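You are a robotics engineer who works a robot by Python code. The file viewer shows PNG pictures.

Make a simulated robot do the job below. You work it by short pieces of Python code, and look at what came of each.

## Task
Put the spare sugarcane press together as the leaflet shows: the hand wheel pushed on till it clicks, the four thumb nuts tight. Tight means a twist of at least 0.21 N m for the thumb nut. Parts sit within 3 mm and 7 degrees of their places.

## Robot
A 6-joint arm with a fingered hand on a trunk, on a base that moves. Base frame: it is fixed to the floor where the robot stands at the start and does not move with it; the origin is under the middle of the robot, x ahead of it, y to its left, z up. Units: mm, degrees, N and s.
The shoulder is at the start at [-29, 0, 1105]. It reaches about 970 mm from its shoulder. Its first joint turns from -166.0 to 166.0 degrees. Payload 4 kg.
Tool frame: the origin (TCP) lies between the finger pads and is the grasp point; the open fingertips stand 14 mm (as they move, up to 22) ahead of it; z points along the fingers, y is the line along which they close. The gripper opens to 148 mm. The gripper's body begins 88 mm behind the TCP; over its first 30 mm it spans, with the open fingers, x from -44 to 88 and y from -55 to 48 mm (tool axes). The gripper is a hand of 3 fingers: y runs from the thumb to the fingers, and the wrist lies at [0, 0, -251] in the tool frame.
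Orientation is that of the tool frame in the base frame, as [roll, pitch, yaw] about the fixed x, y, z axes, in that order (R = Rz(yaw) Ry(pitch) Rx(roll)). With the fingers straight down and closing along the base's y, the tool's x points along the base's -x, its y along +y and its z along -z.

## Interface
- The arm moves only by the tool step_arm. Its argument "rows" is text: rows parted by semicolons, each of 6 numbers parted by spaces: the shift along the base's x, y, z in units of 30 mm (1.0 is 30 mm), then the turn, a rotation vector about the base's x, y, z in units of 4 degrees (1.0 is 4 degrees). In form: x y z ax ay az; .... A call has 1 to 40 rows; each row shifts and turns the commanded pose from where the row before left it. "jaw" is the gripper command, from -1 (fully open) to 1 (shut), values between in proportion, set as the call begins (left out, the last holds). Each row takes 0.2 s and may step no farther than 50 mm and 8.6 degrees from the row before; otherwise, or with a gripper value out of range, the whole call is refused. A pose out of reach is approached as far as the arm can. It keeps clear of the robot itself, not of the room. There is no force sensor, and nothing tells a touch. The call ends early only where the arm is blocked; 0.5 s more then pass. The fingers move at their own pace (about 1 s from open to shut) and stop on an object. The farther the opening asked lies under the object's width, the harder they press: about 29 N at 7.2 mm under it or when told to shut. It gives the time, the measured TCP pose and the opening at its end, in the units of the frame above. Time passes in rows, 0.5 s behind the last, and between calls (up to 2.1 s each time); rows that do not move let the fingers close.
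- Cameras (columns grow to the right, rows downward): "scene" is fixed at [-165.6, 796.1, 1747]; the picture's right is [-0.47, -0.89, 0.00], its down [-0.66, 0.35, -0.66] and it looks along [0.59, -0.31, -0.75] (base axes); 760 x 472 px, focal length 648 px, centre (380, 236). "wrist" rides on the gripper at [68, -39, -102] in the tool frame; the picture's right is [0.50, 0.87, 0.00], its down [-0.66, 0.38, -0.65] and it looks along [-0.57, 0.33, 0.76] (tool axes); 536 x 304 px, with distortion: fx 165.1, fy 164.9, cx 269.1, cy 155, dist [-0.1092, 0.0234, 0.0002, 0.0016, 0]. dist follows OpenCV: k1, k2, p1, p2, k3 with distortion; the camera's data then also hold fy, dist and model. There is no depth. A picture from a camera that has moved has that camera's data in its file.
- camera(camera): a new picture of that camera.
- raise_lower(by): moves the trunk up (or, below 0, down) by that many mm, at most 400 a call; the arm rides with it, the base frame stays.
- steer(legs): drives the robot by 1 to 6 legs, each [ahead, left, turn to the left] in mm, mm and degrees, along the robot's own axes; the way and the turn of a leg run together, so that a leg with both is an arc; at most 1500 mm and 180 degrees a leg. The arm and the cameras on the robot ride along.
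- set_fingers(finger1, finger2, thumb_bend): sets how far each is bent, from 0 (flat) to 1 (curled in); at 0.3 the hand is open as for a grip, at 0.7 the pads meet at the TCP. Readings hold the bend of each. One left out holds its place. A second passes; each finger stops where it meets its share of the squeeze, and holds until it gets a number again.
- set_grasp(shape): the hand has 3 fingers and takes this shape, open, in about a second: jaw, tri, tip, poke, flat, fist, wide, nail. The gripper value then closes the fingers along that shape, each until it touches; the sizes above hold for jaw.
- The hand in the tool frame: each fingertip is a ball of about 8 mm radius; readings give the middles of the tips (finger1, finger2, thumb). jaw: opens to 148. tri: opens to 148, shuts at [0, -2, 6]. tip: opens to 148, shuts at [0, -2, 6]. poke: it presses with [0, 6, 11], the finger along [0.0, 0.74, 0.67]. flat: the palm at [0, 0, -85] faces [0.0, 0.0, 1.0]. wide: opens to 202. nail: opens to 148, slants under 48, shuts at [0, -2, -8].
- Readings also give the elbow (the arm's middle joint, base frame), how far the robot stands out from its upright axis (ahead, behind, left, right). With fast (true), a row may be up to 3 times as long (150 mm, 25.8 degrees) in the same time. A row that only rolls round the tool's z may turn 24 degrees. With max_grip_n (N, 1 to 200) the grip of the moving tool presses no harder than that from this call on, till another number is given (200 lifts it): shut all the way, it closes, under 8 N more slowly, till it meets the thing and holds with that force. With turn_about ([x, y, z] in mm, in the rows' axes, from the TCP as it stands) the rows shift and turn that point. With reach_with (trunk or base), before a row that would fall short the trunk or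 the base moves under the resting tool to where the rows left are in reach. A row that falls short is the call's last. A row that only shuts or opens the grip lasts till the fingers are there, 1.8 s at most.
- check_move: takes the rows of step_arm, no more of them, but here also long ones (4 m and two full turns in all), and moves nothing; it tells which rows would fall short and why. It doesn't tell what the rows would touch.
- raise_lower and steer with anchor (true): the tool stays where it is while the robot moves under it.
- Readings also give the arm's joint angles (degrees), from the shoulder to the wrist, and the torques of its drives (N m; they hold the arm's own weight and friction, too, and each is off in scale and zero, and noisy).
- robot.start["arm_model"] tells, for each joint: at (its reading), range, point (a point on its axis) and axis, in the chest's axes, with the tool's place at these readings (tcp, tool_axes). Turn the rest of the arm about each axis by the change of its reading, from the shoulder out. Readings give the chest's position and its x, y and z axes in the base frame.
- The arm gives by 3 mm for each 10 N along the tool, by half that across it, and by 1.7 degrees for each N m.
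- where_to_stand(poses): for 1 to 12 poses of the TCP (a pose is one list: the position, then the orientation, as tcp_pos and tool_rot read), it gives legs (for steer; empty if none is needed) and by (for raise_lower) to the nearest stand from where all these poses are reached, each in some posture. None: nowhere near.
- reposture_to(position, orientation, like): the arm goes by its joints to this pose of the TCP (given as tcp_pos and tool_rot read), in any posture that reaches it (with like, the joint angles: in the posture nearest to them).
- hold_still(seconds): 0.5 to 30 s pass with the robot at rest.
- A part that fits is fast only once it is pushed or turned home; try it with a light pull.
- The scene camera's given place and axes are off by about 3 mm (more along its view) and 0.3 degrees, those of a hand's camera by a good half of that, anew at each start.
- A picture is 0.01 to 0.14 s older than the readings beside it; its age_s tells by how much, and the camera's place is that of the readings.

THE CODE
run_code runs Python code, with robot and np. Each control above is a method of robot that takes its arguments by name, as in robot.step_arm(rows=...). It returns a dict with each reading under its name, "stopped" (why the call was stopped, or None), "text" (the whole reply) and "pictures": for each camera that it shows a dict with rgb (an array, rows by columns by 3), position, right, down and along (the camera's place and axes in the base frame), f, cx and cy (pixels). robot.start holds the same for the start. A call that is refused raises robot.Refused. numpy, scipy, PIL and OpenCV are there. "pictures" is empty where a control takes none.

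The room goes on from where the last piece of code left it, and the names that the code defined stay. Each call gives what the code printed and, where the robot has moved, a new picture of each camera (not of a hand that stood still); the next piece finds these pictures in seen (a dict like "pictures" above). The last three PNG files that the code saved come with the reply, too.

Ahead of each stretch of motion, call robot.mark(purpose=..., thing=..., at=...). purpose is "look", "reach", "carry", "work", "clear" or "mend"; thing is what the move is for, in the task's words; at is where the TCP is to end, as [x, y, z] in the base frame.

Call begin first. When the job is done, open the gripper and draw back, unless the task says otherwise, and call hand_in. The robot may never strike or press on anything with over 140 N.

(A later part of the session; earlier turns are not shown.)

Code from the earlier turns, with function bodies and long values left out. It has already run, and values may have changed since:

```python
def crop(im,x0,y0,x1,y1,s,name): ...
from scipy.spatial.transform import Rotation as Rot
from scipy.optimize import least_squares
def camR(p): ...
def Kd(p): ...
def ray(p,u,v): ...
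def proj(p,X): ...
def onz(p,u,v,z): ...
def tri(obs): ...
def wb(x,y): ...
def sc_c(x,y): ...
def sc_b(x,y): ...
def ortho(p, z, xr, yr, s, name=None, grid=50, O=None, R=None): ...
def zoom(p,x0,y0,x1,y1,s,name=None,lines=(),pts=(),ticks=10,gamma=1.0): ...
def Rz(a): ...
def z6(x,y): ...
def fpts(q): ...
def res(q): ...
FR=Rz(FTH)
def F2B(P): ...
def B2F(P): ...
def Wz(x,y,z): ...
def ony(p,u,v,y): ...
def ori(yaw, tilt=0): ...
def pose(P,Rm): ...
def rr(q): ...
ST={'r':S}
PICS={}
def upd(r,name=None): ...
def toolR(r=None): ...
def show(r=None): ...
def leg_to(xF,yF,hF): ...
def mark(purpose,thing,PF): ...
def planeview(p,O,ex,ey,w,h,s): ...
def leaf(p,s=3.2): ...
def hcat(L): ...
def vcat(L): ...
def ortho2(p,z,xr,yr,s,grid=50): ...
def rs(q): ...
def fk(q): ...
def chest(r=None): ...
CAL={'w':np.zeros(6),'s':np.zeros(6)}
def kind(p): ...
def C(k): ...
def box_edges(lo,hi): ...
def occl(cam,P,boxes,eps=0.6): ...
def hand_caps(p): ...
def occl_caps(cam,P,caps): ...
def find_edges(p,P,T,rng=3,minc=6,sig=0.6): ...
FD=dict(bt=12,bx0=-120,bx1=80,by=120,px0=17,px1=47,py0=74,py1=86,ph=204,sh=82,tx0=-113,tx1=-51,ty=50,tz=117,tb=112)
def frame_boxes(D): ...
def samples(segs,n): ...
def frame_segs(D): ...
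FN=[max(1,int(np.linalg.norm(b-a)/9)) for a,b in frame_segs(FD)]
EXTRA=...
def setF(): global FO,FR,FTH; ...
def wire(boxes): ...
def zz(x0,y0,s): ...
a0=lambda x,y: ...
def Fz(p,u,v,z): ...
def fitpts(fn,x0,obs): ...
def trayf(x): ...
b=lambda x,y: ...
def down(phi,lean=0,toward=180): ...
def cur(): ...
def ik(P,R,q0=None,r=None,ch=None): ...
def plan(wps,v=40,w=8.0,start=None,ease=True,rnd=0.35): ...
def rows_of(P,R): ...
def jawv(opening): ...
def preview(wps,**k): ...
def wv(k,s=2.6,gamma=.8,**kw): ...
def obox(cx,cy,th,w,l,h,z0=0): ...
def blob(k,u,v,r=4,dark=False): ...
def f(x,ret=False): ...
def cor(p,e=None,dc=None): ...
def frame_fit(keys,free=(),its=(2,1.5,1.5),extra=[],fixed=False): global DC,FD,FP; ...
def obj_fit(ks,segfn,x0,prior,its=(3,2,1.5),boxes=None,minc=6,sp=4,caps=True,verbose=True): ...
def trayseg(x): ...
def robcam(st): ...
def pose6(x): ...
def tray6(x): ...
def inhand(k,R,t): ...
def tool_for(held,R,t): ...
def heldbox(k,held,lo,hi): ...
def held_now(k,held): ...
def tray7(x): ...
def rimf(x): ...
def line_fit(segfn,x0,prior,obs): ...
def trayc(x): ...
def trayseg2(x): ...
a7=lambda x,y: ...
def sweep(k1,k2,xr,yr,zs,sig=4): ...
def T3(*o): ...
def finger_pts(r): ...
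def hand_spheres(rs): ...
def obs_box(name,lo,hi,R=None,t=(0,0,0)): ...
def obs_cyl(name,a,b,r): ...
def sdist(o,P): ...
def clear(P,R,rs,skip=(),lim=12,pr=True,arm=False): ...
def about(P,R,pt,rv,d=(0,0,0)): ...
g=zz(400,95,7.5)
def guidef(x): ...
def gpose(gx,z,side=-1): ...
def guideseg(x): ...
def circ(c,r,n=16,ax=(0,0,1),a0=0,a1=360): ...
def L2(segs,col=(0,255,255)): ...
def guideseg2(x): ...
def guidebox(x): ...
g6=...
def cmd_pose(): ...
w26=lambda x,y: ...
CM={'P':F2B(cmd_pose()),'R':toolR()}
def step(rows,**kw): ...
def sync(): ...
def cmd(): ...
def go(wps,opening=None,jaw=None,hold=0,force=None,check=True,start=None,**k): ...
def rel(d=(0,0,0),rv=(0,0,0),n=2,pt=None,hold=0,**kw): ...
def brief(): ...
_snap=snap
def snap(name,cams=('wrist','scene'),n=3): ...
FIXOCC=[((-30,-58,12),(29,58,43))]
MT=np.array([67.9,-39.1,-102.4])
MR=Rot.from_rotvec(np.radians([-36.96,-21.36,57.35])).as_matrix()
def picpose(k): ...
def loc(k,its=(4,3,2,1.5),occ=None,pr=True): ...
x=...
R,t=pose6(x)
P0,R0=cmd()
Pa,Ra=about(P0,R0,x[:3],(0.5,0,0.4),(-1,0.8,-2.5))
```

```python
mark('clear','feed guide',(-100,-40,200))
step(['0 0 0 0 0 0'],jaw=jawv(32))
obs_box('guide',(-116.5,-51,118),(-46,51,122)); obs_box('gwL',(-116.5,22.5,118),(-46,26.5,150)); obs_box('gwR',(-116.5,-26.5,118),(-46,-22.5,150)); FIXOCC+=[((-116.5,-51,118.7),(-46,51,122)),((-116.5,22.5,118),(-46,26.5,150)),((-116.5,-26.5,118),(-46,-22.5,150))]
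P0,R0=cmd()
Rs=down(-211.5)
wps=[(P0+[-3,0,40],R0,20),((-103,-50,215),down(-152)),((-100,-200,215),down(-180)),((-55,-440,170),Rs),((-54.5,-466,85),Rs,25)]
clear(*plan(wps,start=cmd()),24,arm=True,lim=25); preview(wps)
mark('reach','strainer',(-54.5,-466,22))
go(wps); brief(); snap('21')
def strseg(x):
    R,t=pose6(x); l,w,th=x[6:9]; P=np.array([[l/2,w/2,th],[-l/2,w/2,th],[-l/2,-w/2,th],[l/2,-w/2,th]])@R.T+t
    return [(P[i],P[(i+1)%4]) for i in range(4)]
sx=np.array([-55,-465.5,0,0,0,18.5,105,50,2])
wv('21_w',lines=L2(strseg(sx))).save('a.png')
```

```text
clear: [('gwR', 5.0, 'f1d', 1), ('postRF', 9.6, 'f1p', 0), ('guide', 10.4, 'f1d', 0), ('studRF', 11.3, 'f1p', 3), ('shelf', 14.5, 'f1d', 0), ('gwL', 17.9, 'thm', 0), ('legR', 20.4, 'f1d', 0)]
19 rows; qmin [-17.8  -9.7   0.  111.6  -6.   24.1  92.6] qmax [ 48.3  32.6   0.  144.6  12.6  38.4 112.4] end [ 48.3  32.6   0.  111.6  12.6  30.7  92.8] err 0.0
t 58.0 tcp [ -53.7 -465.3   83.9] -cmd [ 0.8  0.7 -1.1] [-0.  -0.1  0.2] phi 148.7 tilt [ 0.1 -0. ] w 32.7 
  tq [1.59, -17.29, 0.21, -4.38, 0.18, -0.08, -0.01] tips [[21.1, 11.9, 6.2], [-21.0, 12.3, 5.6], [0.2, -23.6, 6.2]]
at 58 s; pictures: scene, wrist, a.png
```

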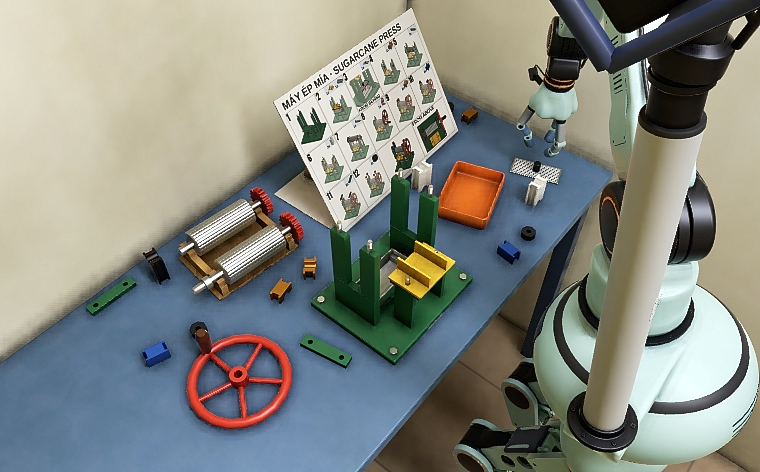

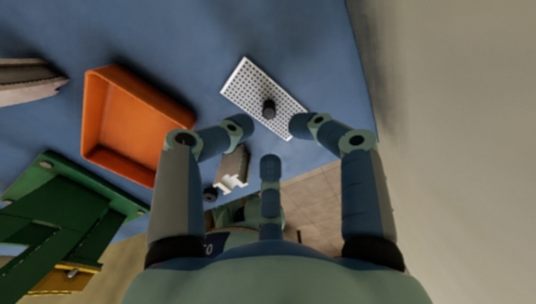

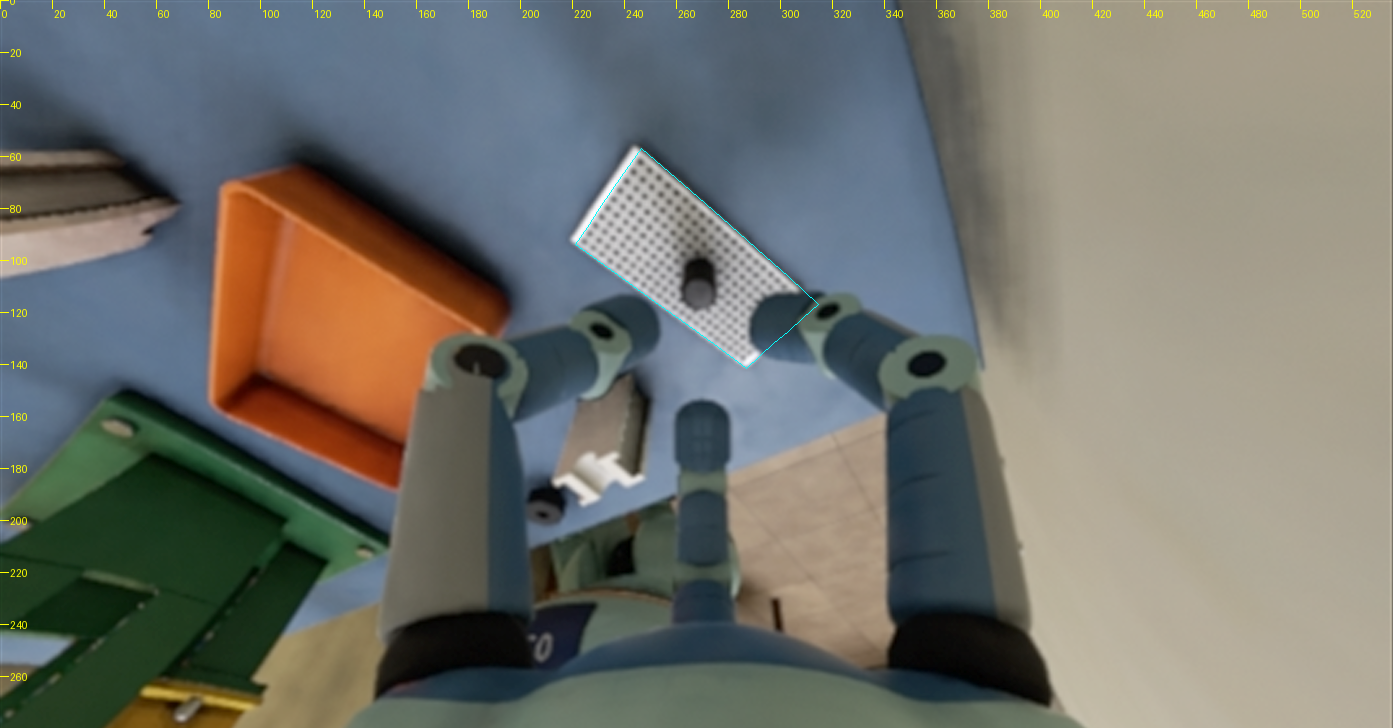

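```python
sx=obj_fit(['21_w','0_s'],strseg,sx,[5,5,.5,.2,.2,3,3,3,.3],its=(3,2,1.5),sp=3)
print('knob top',T3(('21_w',268.6,112),('0_s',*g(1028,503))))
print('spacer A top',T3(('21_w',229.5,184),('0_s',*g(1028,645))))
go([((sx[0],sx[1],50),down(-211.5)),((sx[0],sx[1],21.5),None)],v=20); 
step(['0 0 0 0 0 0'],jaw=1,max_grip_n=12); brief(); snap('22',('wrist',))
s2=obj_fit(['22_w'],strseg,sx,[5,5,.3,.3,.3,3,.01,.01,.01],its=(4,3,2,1.5),sp=3)
print(picpose('22_w')[0])
zoom(C('22_w'),170,40,370,200,5,'a.png',lines=L2(strseg(s2)),ticks=20)
```

```text
fit [ -54.33 -464.88    0.15    0.12   -0.     18.2   102.08   49.42    2.05] [(87, 0.05), (102, 0.13)]
knob top (array([ -52.7, -465.8,   24.5]), array([ 0.7,  0.4, -0.4,  0. ]))
spacer A top (array([ -96.3, -381.2,   56.4]), array([ 0.3,  0.1, -0.2,  0. ]))
t 60.7 tcp [ -53.6 -465.6   22.1] -cmd [ 0.7 -0.7  0.6] [-0.1 -0.2  0.3] phi 148.8 tilt [ 0.2 -0.1] w 11.0 
  tq [1.4, -17.67, 0.15, -3.84, 0.19, -0.07, -0.01] tips [[10.9, 8.0, 6.4], [-13.7, 7.7, 5.4], [-0.3, -12.9, 6.3]]
fit [ -52.84 -463.56    0.15    0.23   -0.12   17.97  102.08   49.42    2.05] [(48, 0.1)]
[ -52.9 -465.4   24. ]
at 61 s; pictures: scene, wrist, a.png
```

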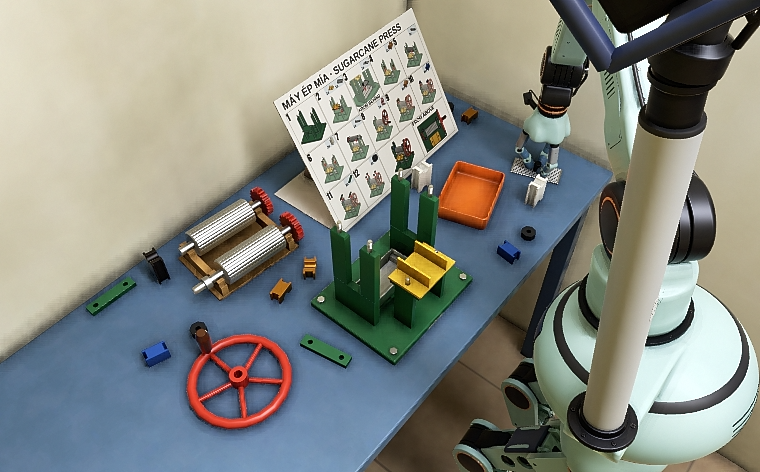

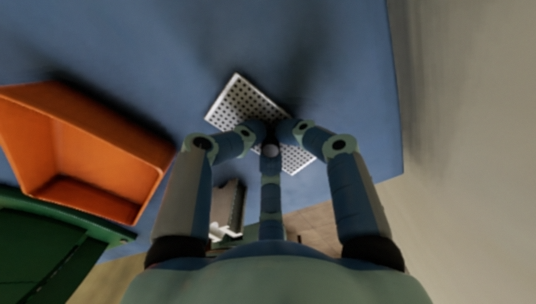

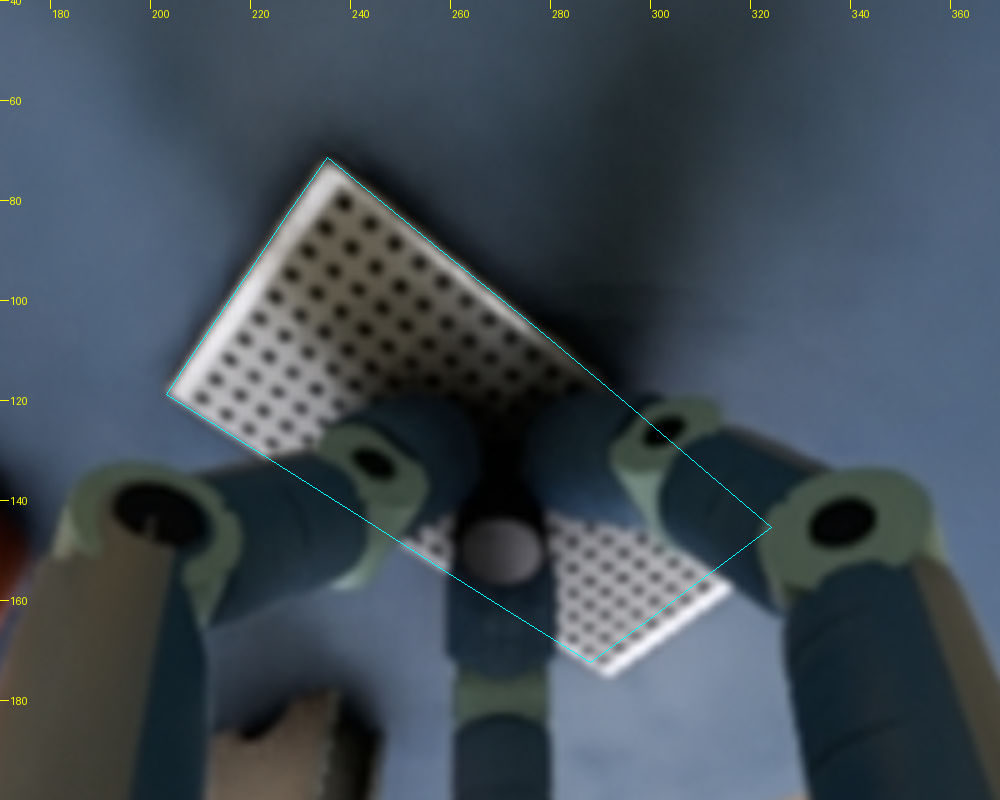

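```python
OFF=[]
def fuse(k,contact=False):
    """blend command, reading and camera pose into the picture's correction"""
    p=PICS[k]; p['e']=np.zeros(6); Pc,Rc=picpose(k); Pm=B2F(p['tcp']); Rm=FR.T@Rot.from_euler('xyz',p['rot'],degrees=True).as_matrix(); Pk=B2F(p['cmd'][0]); Rk=FR.T@p['cmd'][1]
    rv=lambda A:Rot.from_matrix(A@Rk.T).as_rotvec()
    d=np.r_[(Pc+Pm)/2-Pk,(rv(Rc)+rv(Rm))/2]
    if not contact:
        OFF.append(d); m=np.sum(OFF[-6:],0)/(len(OFF[-6:])+1); d=.55*m+.45*d
    P=F2B(Pk+d[:3]); R=FR@Rot.from_rotvec(d[3:]).as_matrix()@Rk
    c0=camR(p); U,_,Vt=np.linalg.svd(c0); c0=U@Vt; Rcam=(R@MR).T
    p['e']=np.r_[c0@(P+R@MT-p['position']),np.degrees(Rot.from_matrix(Rcam@c0.T).as_rotvec())]
def snap(name,cams=('wrist','scene'),n=3,contact=False):
    _snap(name,cams,n)
    if 'wrist' in cams: PICS[name+'_w']['cmd']=(CM['P'].copy(),CM['R'].copy()); fuse(name+'_w',contact)
for k in('20_w','21_w','22_w'): fuse(k); print(picpose(k)[0])
s2=obj_fit(['22_w'],strseg,np.r_[-54.3,-465,0,0,0,18,107,49.5,2],[5,5,.3,.3,.3,3,3,2,.01],its=(2,1.5),sp=3)
held=inhand('22_w',*pose6(np.r_[s2[:2],0,0,0,s2[5]])); print(held[1])
mark('carry','strainer',(0,0,60))
P0,R0=cmd(); Pt,Rt=tool_for(held,Rz(90),(-0.5,0,58))
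wps=[(P0+[0,0,70],R0,25),((-20,-330,235),down(-195)),((5,-130,275),down(-160)),((12,-10,275),Rt),((Pt[0]+12,Pt[1],170),Rt),(Pt+[3,0,0],Rt,22)]
clear(*plan(wps,start=cmd()),14,arm=True,lim=25); preview(wps); clear(Pt-[0,0,22],Rt,[14,14,14]); clear(Pt-[0,0,22],Rt,20)
```

```text
[-80.  -29.2 148.8]
[ -53.5 -465.7   84.9]
[ -53.4 -465.2   22.5]
fit [ -55.45 -464.55   -0.     -0.      0.01   17.84  106.81   49.11    2.  ] [(45, 0.09)]
[-1.6  1.6 22.5]
clear: [('table', 6.0, 'f1d', 0), ('gwR', 9.6, 'f2p', 25), ('guide', 10.7, 'f2p', 25), ('postLB', 12.7, 'cam', 25), ('shelf', 15.4, 'f2p', 25), ('tray', 22.0, 'f2d', 25), ('gwL', 22.6, 'body', 25), ('postLF', 23.3, 'thp', 25)]
25 rows; qmin [-17.9  -1.9   0.  110.6  -7.2  20.6  89.6] qmax [ 47.9  40.6   0.  126.9  16.1  51.3 103.7] end [-17.8  24.3   0.  126.9  -7.2  20.6 103.7] err 0.0
clear: [('tray', -0.0, 'f2d', 0), ('gwL', 4.6, 'body', 0), ('gwR', 5.6, 'body', 0), ('guide', 6.9, 'f2p', 0), ('postLB', 10.5, 'cam', 0), ('shelf', 11.5, 'f2p', 0)]
clear: [('tray', -0.0, 'f2d', 0), ('guide', 4.3, 'f2p', 0), ('gwR', 4.3, 'f2p', 0), ('gwL', 4.6, 'body', 0), ('shelf', 8.6, 'f2p', 0), ('postLB', 10.5, 'cam', 0)]
at 61 s; pictures: none, as the robot has not moved
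```

```python
go(wps); brief(); snap('23')
loc('23_w',occ=[heldbox('23_w',held,(-55,-26,0),(55,26,3))])
x=obj_fit(['23_w'],strseg,np.r_[held_now('23_w',held),s2[6:]],[3,3,.5,2,2,3,.01,.01,.01],its=(3,2,1.5),sp=3)
trx=np.array([-0.9,0.07,17,0.3,0.4,0.78,55.2,113.2])
zoom(C('23_w'),170,40,370,200,5.5,'a.png',lines=L2(strseg(x))+L2(trayc(trx),(255,255,0)),ticks=20,gamma=.7)
```

```text
t 66.2 tcp [ 5.2  0.3 80.5] -cmd [ 1.5 -1.5  0. ] [ 0.  -0.1  0.1] phi -139.1 tilt [0.3 0.2] w 9.8 
  tq [-1.71, -15.15, 0.21, -3.89, 0.18, 0.08, 0.07] tips [[11.8, 5.9, 5.5], [-12.2, 8.4, 6.3], [0.8, -12.4, 6.5]]
loc 23_w 285 0.32 e [-0.81, -0.8, 1.51, 0.3, -0.01, -0.04] tcp [ 4.3  1.  81.4] -meas [-0.9  0.7  0.8] -cmd [ 0.5 -0.8  0.9]
fit [  1.27  -1.6   58.78  -3.11   2.02  88.15 106.81  49.11   2.  ] [(47, 0.14)]
at 66 s; pictures: scene, wrist, a.png
```

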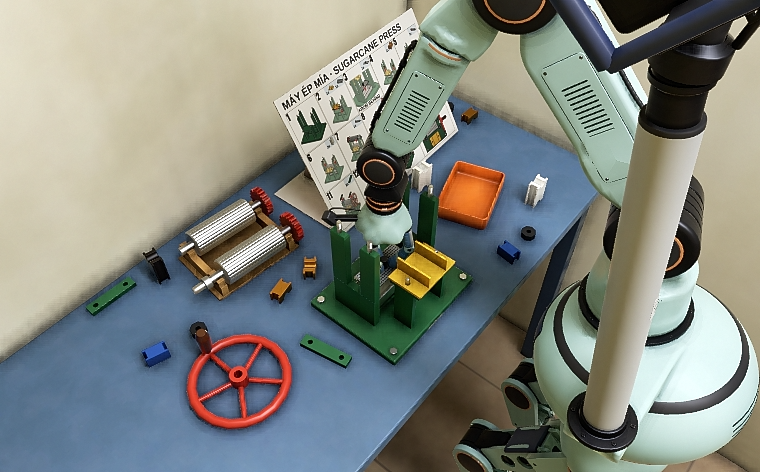

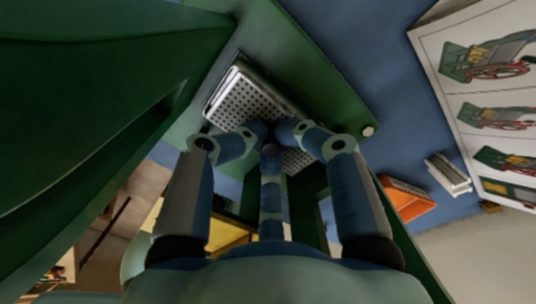

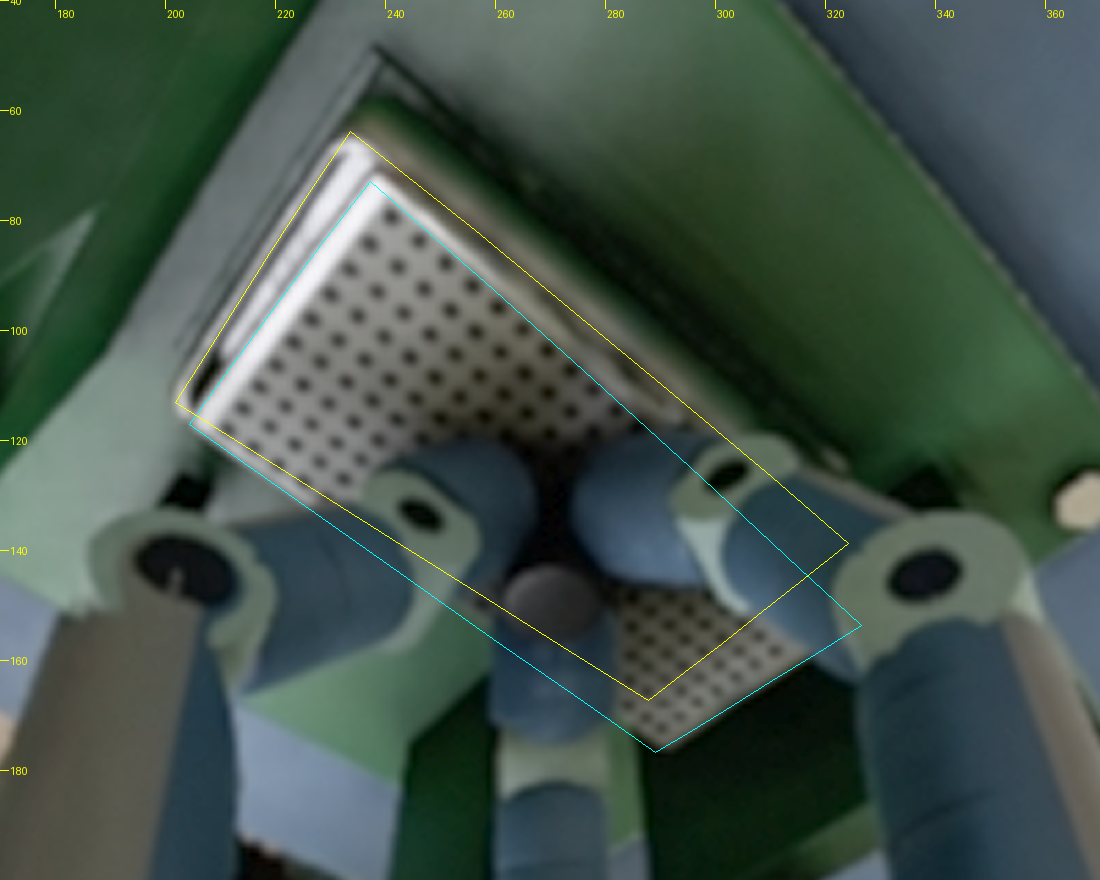

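```python
def strp(x):
    R,t=pose6(x); return np.array([[53.4,-24.55,2],[53.4,24.55,2],[-53.4,24.55,2]])@R.T+t
c=C('23_w'); x0=held_now('23_w',held)
def f(x): return np.r_[((proj(c,F2B(strp(x)))-[[237.5,71.5],[204.5,116.8],[289,176.5]])/.4).ravel(),(x-x0)/[3,3,.7,1,1,4]]
r=least_squares(f,x0); print(r.x,r.fun[:6]*.4); x=r.x
P0,R0=cmd(); Pa,Ra=about(P0,R0,x[:3],(0,0,90.7-x[5]),(-0.8-x[0],0.1-x[1],47-x[2]))
go([(Pa,Ra,5),(Pa+[0,0,-8],Ra,4)],rnd=.1); brief(); snap('24',('wrist',))
zoom(C('24_w'),170,40,370,200,5,'a.png',ticks=20,gamma=.7)
```

```text
[ 1.8 -1.2 58.3 -0.8  1.4 88. ] [ 0.3  0.1 -0.6  0.1  0.3 -0.1]
t 68.1 tcp [ 0.9  4.2 61.8] -cmd [-0.1  1.   0.6] [ 0.2 -0.2  0.1] phi -136.4 tilt [0.3 0.3] w 10.3 
  tq [-1.34, -14.13, 0.18, -2.7, 0.06, -0.1, 0.09] tips [[10.8, 5.8, 4.8], [-12.2, 8.4, 6.3], [0.2, -10.8, 6.1]]
at 68 s; pictures: scene, wrist, a.png
```

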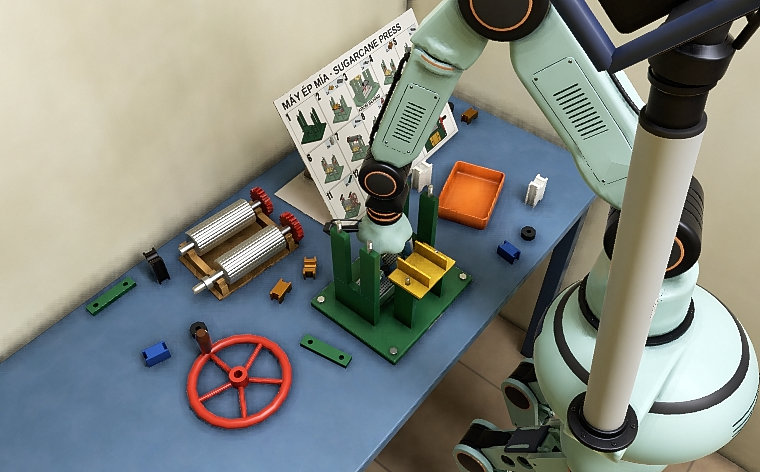

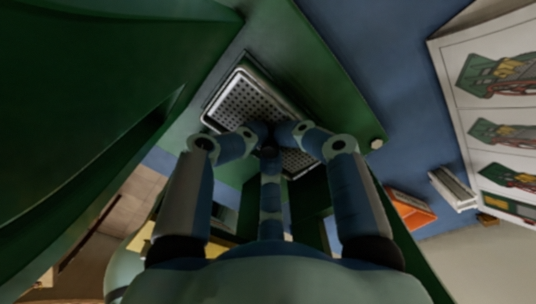

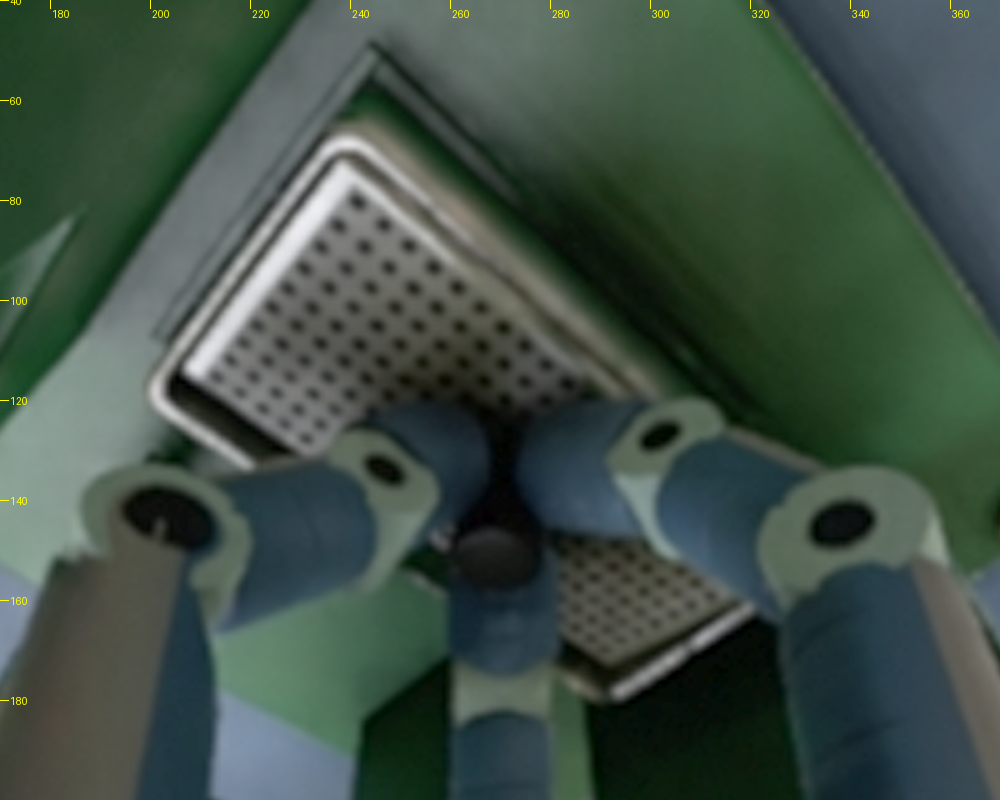

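```python
rel((0,0,-2),n=1); brief()
mark('clear','strainer',(20,0,170))
step(['0 0 0 0 0 0'],jaw=jawv(24)); brief()
P0,R0=cmd()
go([(P0+[1,0,25],R0,15),(P0+[18,0,100],R0)]); brief(); snap('25')
loc('25_w')
x=obj_fit(['25_w','25_s'],strseg,np.r_[-0.8,0,37,0,0,90.7,s2[6:]],[3,3,4,2,2,3,.01,.01,.01],its=(2,1.5),sp=3)
hcat([zoom(C('25_w'),190,40,350,160,5,lines=L2(strseg(x))+L2(trayc(trx),(255,255,0)),ticks=20,gamma=.7),zoom(C('25_s'),345,235,420,315,7.5,gamma=.6)]).save('a.png')
```

```text
t 68.8 tcp [ 0.3  3.6 61.6] -cmd [-0.7  0.4  2.4] [ 0.2 -0.3  0.1] phi -136.4 tilt [0.4 0.3] w 10.2 
  tq [-1.19, -13.48, 0.2, -2.51, 0.17, -0.1, 0.0] tips [[10.8, 5.8, 4.8], [-12.2, 8.4, 6.3], [0.5, -12.0, 4.8]]
t 70.1 tcp [-0.3  4.6 60.3] -cmd [-1.3  1.4  1.1] [ 0.2 -0.2  0.1] phi -136.4 tilt [0.3 0.3] w 26.9 
  tq [-0.86, -13.66, 0.18, -3.25, -0.07, -0.42, 0.09] tips [[15.9, 8.8, 4.3], [-17.4, 10.5, 5.5], [-0.4, -20.4, 6.2]]
t 71.7 tcp [ 19.4   2.3 161.3] -cmd [ 0.4 -0.9  2.1] [ 0.2 -0.2  0.1] phi -136.4 tilt [0.3 0.3] w 25.8 
  tq [-1.36, -12.7, 0.16, -5.24, 0.04, 0.09, 0.07] tips [[18.3, 9.6, 6.1], [-17.4, 10.5, 5.5], [-0.4, -20.4, 6.2]]
loc 25_w 412 0.26 e [-0.7, 0.49, 0.21, 0.2, 0.0, 0.08] tcp [ 18.9   3.4 161.5] -meas [-0.5  1.   0.2] -cmd [-0.1  0.1  2.3]
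fit [ -1.56   1.13  36.68   1.87   3.98  89.69 106.81  49.11   2.  ] [(86, 0.33), (67, 0.29)]
at 72 s; pictures: scene, wrist, a.png
```

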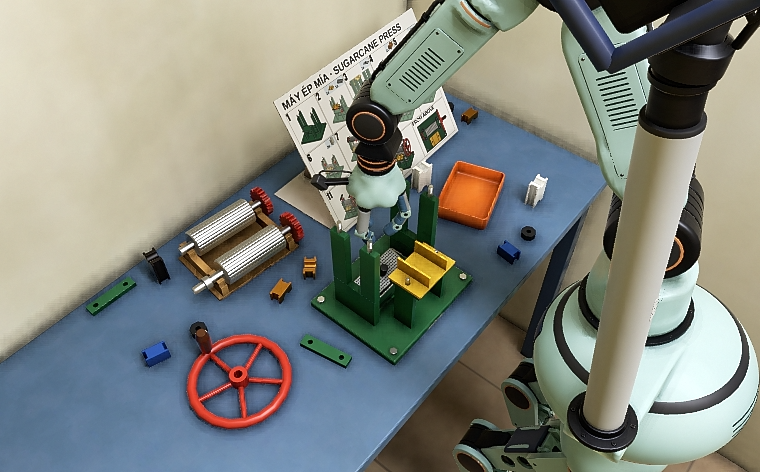

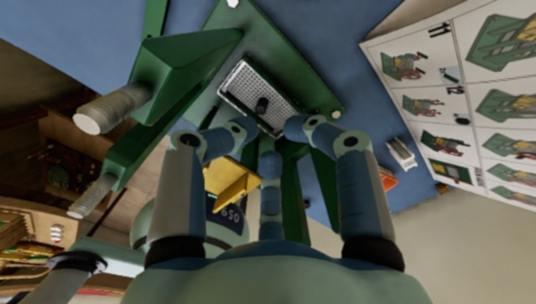

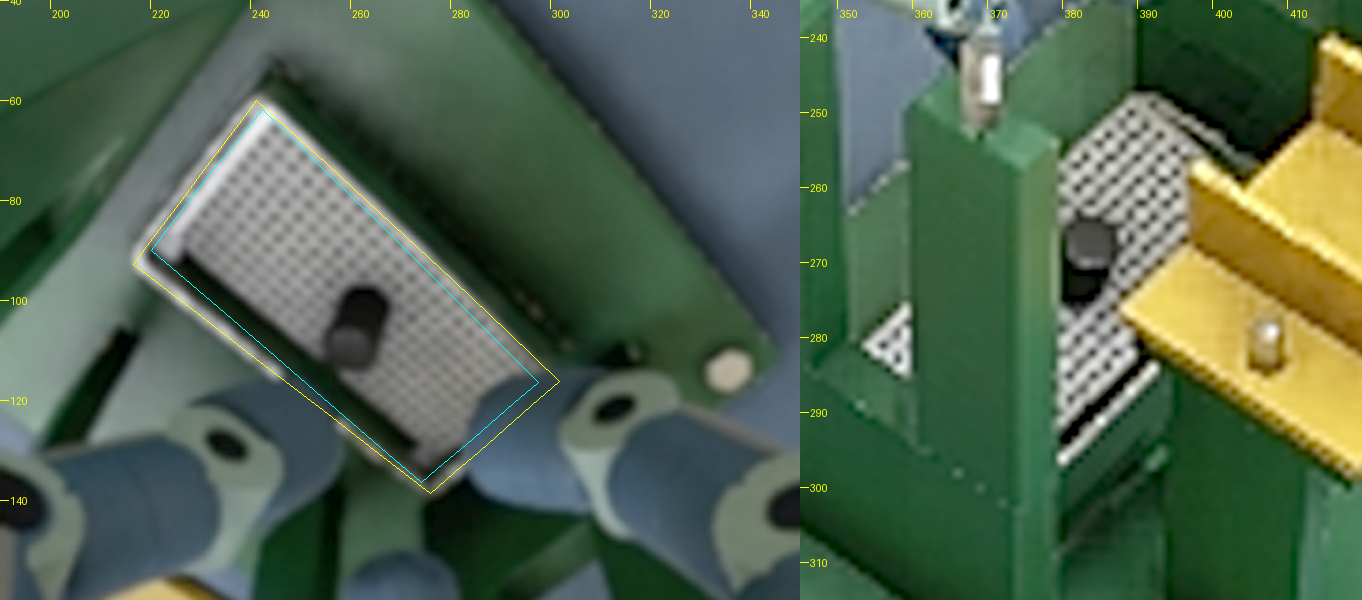

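```python
print('knob top',T3(('25_w',259.4,109.6),('25_s',384,267.2)))
hcat([zoom(C('25_w'),210,50,310,145,8,gamma=.6),zoom(C('24_w'),220,60,310,130,6,gamma=.5)]).save('a.png')
```

```text
knob top (array([-0.3,  2.2, 63.1]), array([ 0.1,  0.2, -0.1,  0.1]))
at 72 s; pictures: a.png
```

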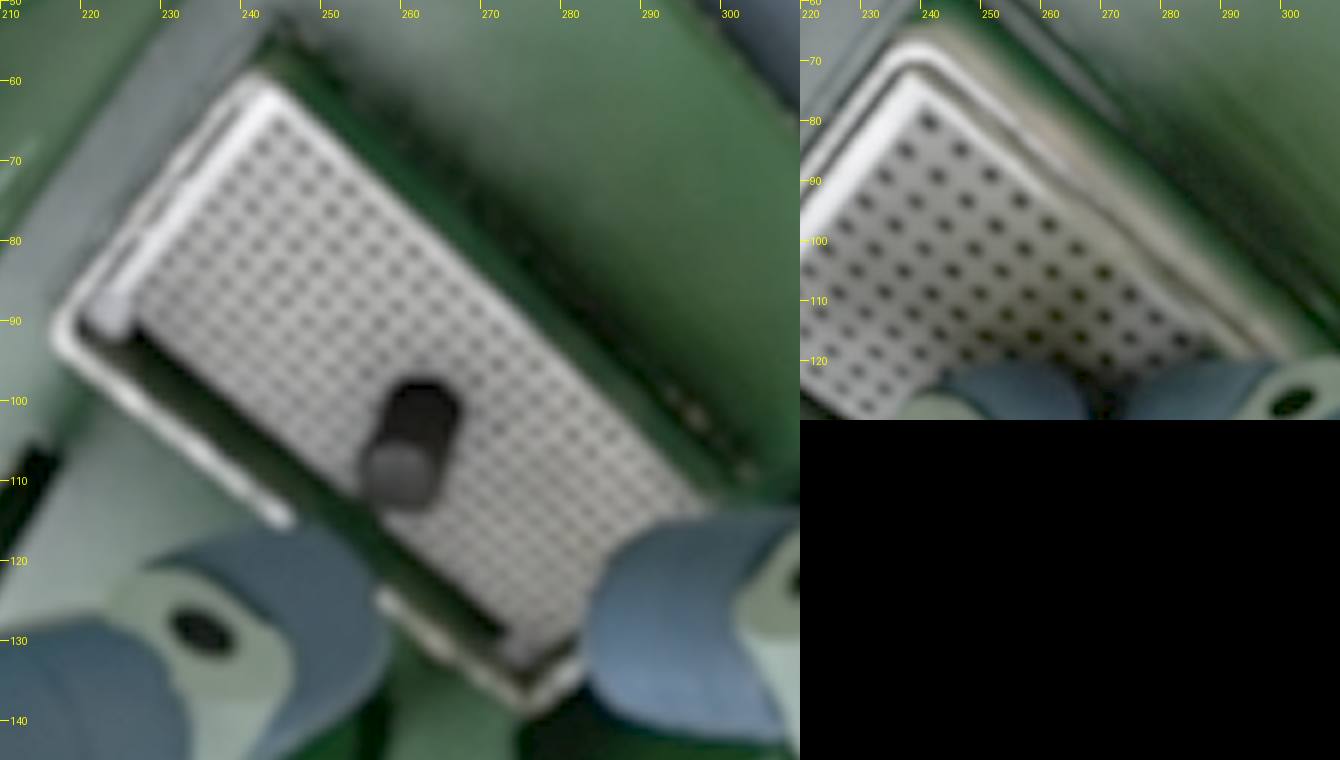

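```python
print(ST['r']['bend'])
mark('mend','strainer',(1,2,63))
P0,R0=cmd()
wps=[((2,2,95),R0),((1,2,61),R0,15)]
clear(*plan(wps,start=cmd()),23)
go(wps,opening=30); brief(); print(ST['r']['bend']); snap('26',('wrist',)); loc('26_w',occ=[])
zoom(C('26_w'),170,40,370,200,4,'a.png',ticks=20,gamma=.6)
```

```text
[0.63, 0.63, 0.63]
clear: [('tray', 2.4, 'f2d', 6), ('guide', 3.9, 'f2p', 4), ('gwR', 4.2, 'f2p', 4), ('gwL', 5.8, 'body', 6), ('postLB', 6.7, 'cam', 6), ('shelf', 7.9, 'f2p', 4)]
t 73.3 tcp [ 2.1  2.5 63.8] -cmd [1.1 0.5 2.8] [ 0.2 -0.2  0.1] phi -136.4 tilt [0.3 0.3] w 30.7 
  tq [-1.33, -13.71, 0.13, -2.21, 0.04, 0.03, 0.06] tips [[18.4, 10.2, 4.9], [-19.6, 10.8, 6.0], [0.3, -22.9, 5.2]]
[0.63, 0.62, 0.61]
loc 26_w 251 0.3 e [-0.78, 0.02, 0.89, 0.23, -0.09, -0.06] tcp [ 1.3  2.7 63.1] -meas [-0.8  0.2 -0.8] -cmd [0.3 0.7 2.1]
at 73 s; pictures: scene, wrist, a.png
```

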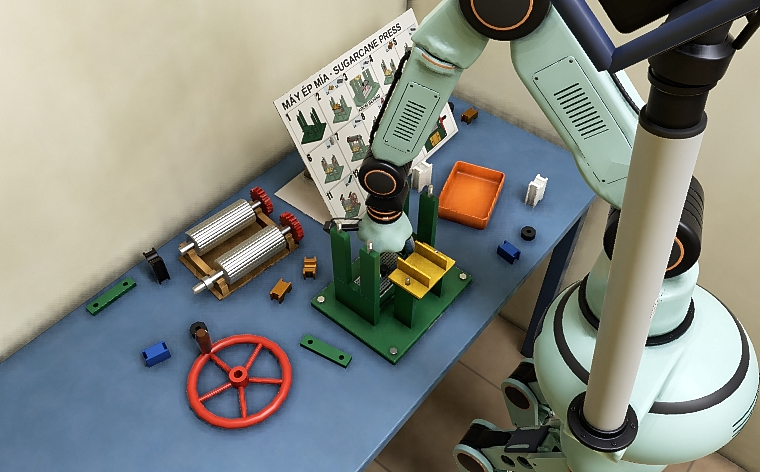

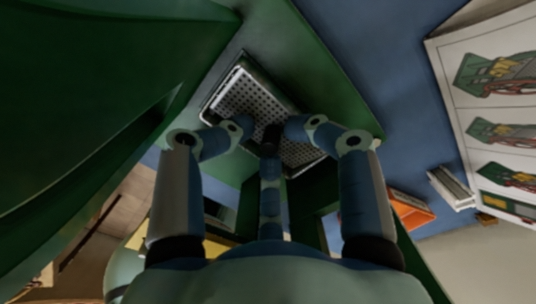

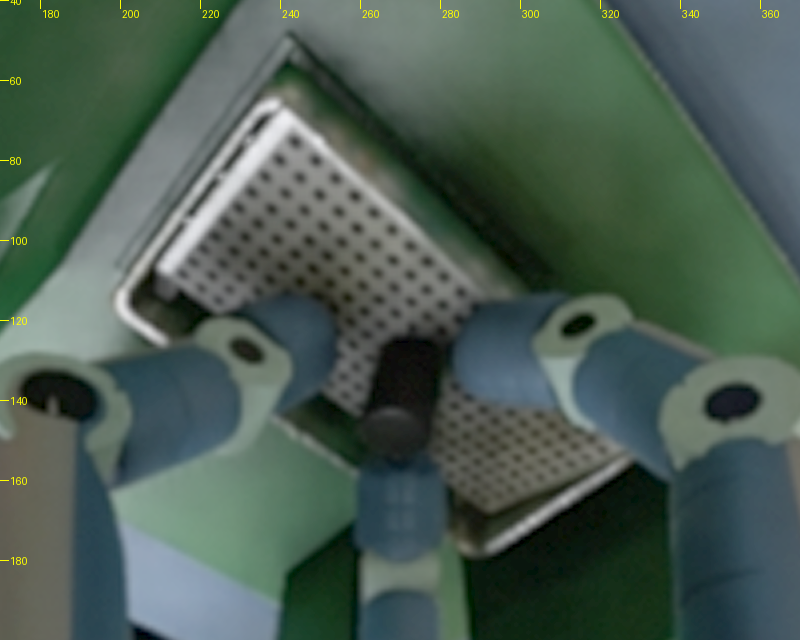

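```python
upd(robot.set_fingers(finger1=0.685)); brief(); print(ST['r']['bend']); snap('27',('wrist',))
upd(robot.set_fingers(finger1=0.62)); brief(); snap('28',('wrist',))
hcat([zoom(C(k),180,40,350,190,4,ticks=20,gamma=.6) for k in('27_w','28_w')]).save('a.png')
```

```text
t 74.2 tcp [ 2.6  2.7 62.6] -cmd [1.6 0.7 1.6] [ 0.2 -0.2  0.1] phi -136.4 tilt [0.3 0.3] w 19.1 
  tq [-1.19, -14.89, 0.25, -3.45, 0.15, 0.11, -0.02] tips [[14.3, 7.6, 5.2], [-19.6, 10.8, 6.0], [0.3, -22.9, 5.2]]
[0.66, 0.62, 0.61]
t 75.3 tcp [ 0.7  3.3 63.3] -cmd [-0.3  1.3  2.3] [ 0.2 -0.2  0.1] phi -136.4 tilt [0.3 0.3] w 23.7 
  tq [-0.83, -14.15, 0.11, -3.39, -0.09, -0.43, 0.07] tips [[18.4, 11.4, 4.6], [-19.6, 10.8, 6.0], [0.3, -22.9, 5.2]]
at 75 s; pictures: scene, wrist, a.png
```

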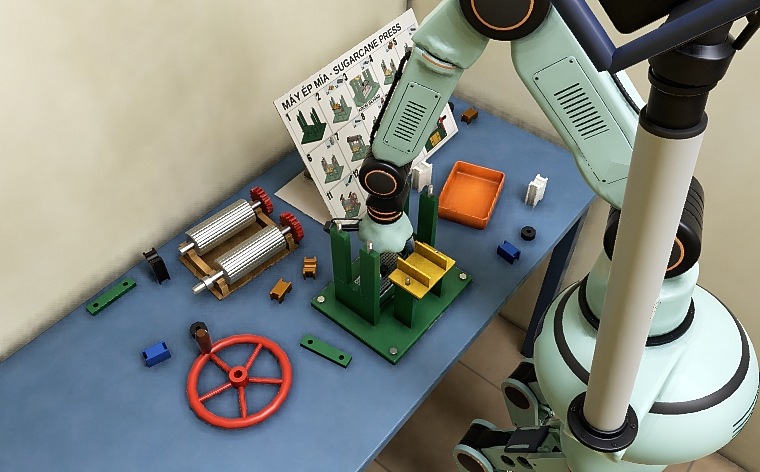

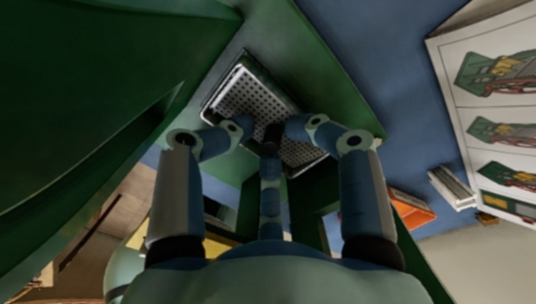

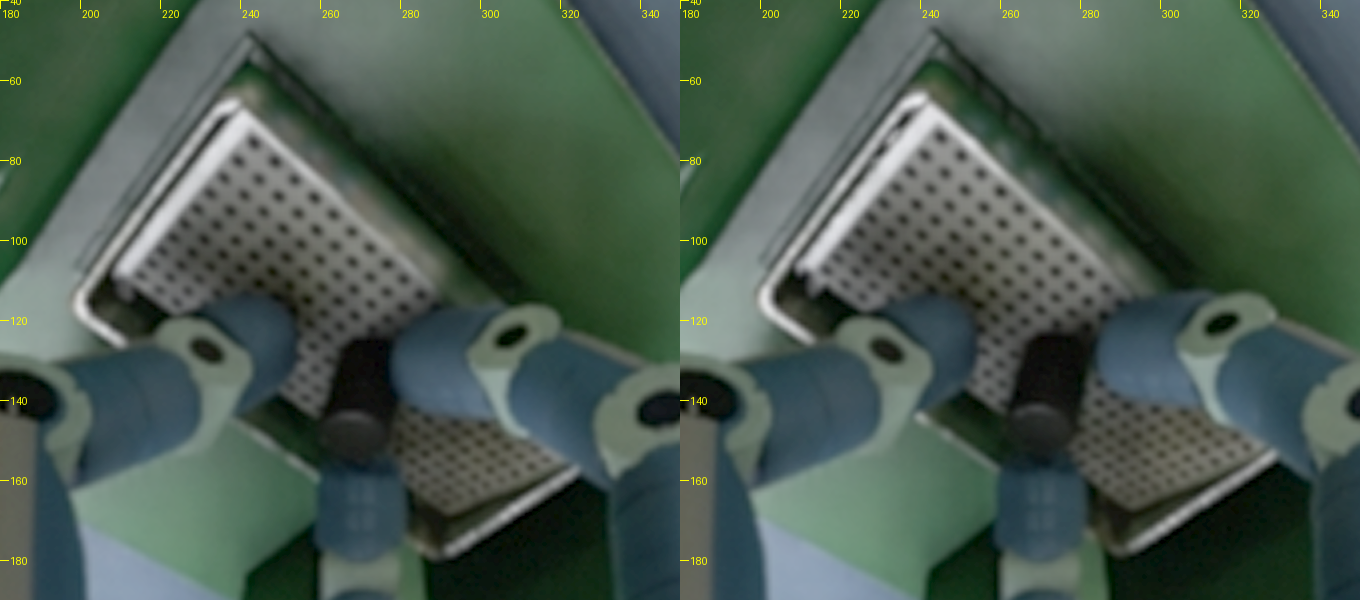

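```python
step(['0 0 0 0 0 0'],jaw=1,max_grip_n=8); brief()
rel((-1,0,4),n=2); brief(); snap('29',('wrist',)); loc('29_w',occ=[])
zoom(C('29_w'),180,40,350,190,6,'a.png',ticks=20,gamma=.6,lines=L2(trayc(trx),(255,255,0)))
```

```text
t 76.8 tcp [ 1.4  2.4 62.7] -cmd [0.4 0.4 1.7] [ 0.1 -0.1  0.2] phi -136.3 tilt [0.2 0.3] w 14.6 
  tq [-1.3, -14.7, 0.24, -3.51, 0.15, -0.08, 0.04] tips [[13.1, 7.0, 5.3], [-11.5, 6.7, 6.1], [0.7, -14.6, 6.0]]
t 77.5 tcp [ 0.6  2.8 68. ] -cmd [0.6 0.8 3. ] [ 0.1 -0.1  0.2] phi -136.3 tilt [0.2 0.3] w 14.7 
  tq [-1.37, -14.79, 0.25, -3.23, 0.06, -0.03, 0.06] tips [[13.1, 7.0, 5.3], [-11.5, 6.7, 6.1], [0.7, -14.6, 6.0]]
loc 29_w 266 0.28 e [-1.1, -0.52, 0.3, 0.29, -0.12, 0.01] tcp [-0.5  2.7 65.8] -meas [-1.1 -0.1 -2.2] -cmd [-0.5  0.7  0.8]
at 78 s; pictures: scene, wrist, a.png
```

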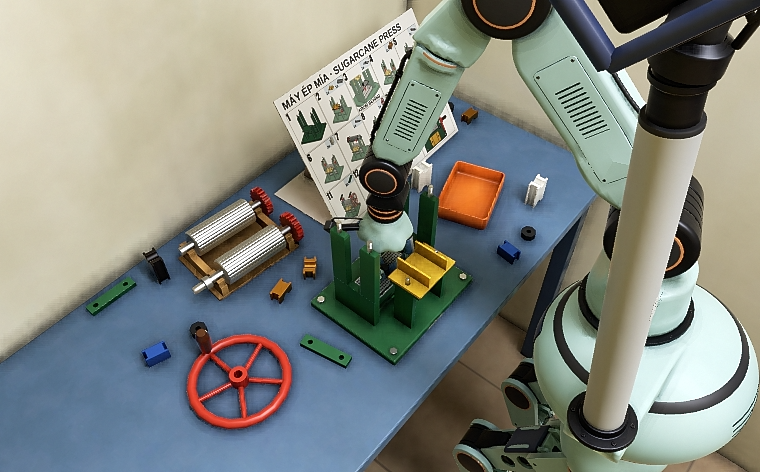

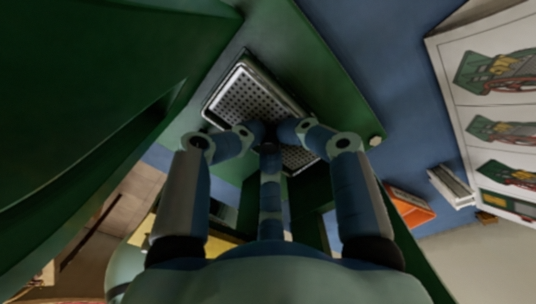

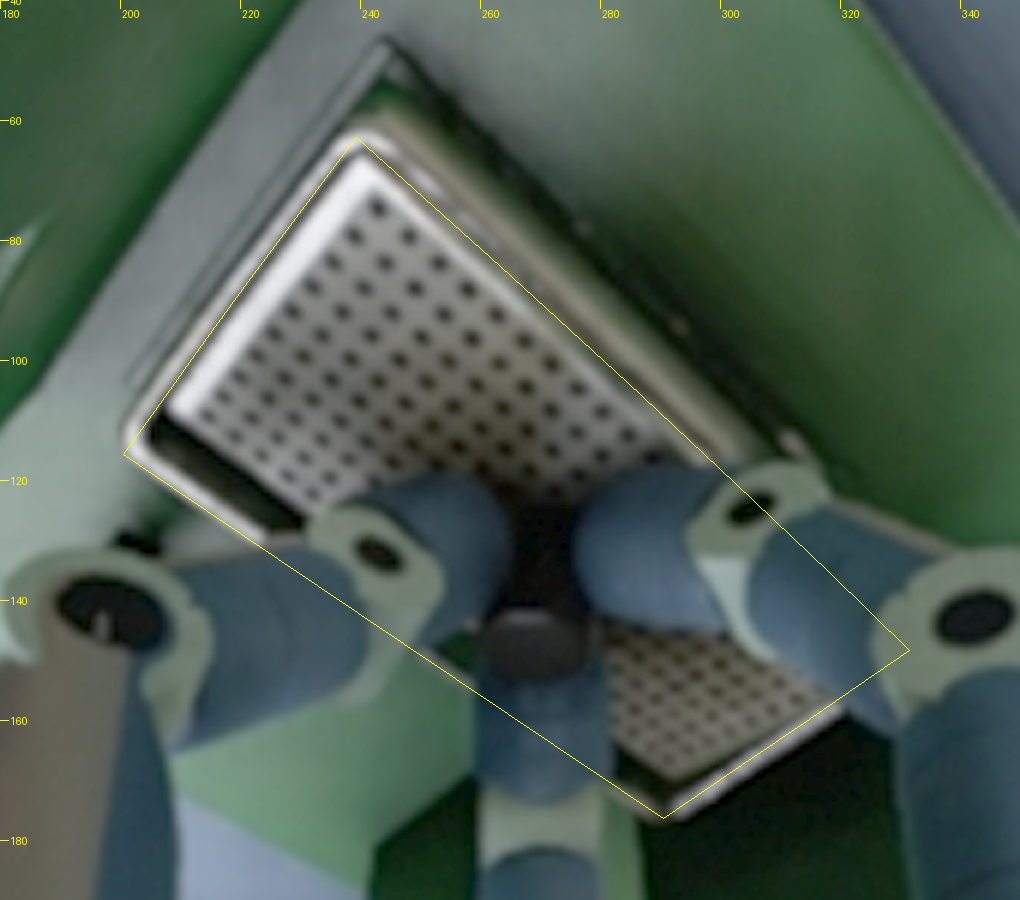

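```python
a6=zz(180,40,6); c=C('29_w'); x0=np.array([0,0,41,0,0,90.])
def f(x): return np.r_[((proj(c,F2B(strp(x)))-[a6(367,152),a6(165,410),a6(678,782)])/.4).ravel(),(x-x0)/[3,3,3,3,3,4]]
r=least_squares(f,x0); print(r.x,r.fun[:6]*.4); x=r.x; print(strp(x))
o=[('29_w',2,a6(170,478)),('29_w',2,a6(255,537)),('29_w',2,a6(640,792)),('29_w',1,a6(700,796)),('29_w',1,a6(825,716)),('29_w',3,a6(150,405)),('29_w',3,a6(335,152)),('29_w',0,a6(400,155)),('29_w',0,a6(700,432))]
trx=line_fit(trayc,np.array([-.9,0,17,0,0,.7,55.5,113.2]),[3,3,.5,.2,.2,2,.5,.5],o)
```

```text
[ 3.7  1.5 42.3 -9.1  1.  90.7] [-0.1 -0.5  0.4  0.6 -0.5 -0. ]
[[ 27.   55.3  47.2]
 [-21.5  54.6  39.5]
 [-20.2 -52.2  41.4]]
fit [  1.15   0.42  17.53  -0.02  -0.     1.11  55.65 113.75] [-0.08 -0.28  0.32  0.06 -0.57 -0.31 -0.   -0.19  0.1 ]
at 78 s; pictures: none, as the robot has not moved
```

```python
rel((-2.5,-0.8,0),n=1); rel((0,0,-4.5),n=2); brief()
step(['0 0 0 0 0 0'],jaw=jawv(27)); brief(); snap('30',('wrist',)); loc('30_w',occ=[])
zoom(C('30_w'),180,40,350,190,6,'a.png',ticks=20,gamma=.6)
```

```text
t 78.7 tcp [-2.2  2.  62.4] -cmd [0.3 0.8 1.9] [ 0.1 -0.1  0.2] phi -136.3 tilt [0.2 0.3] w 14.7 
  tq [-1.21, -15.31, 0.19, -2.95, 0.15, -0.01, -0.01] tips [[13.1, 7.0, 5.3], [-11.5, 6.7, 6.1], [0.7, -14.6, 6.0]]
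t 79.7 tcp [-2.2  2.  62.6] -cmd [0.3 0.8 2.1] [ 0.1 -0.1  0.2] phi -136.3 tilt [0.2 0.3] w 25.8 
  tq [-1.25, -14.92, 0.19, -3.15, 0.09, 0.0, 0.04] tips [[19.3, 9.3, 5.0], [-17.7, 10.8, 6.4], [0.1, -22.1, 5.7]]
loc 30_w 245 0.32 e [-1.03, 0.15, 1.36, 0.28, -0.07, -0.08] tcp [-2.8  2.2 61.1] -meas [-0.6  0.2 -1.5] -cmd [-0.3  1.1  0.6]
at 80 s; pictures: scene, wrist, a.png
```

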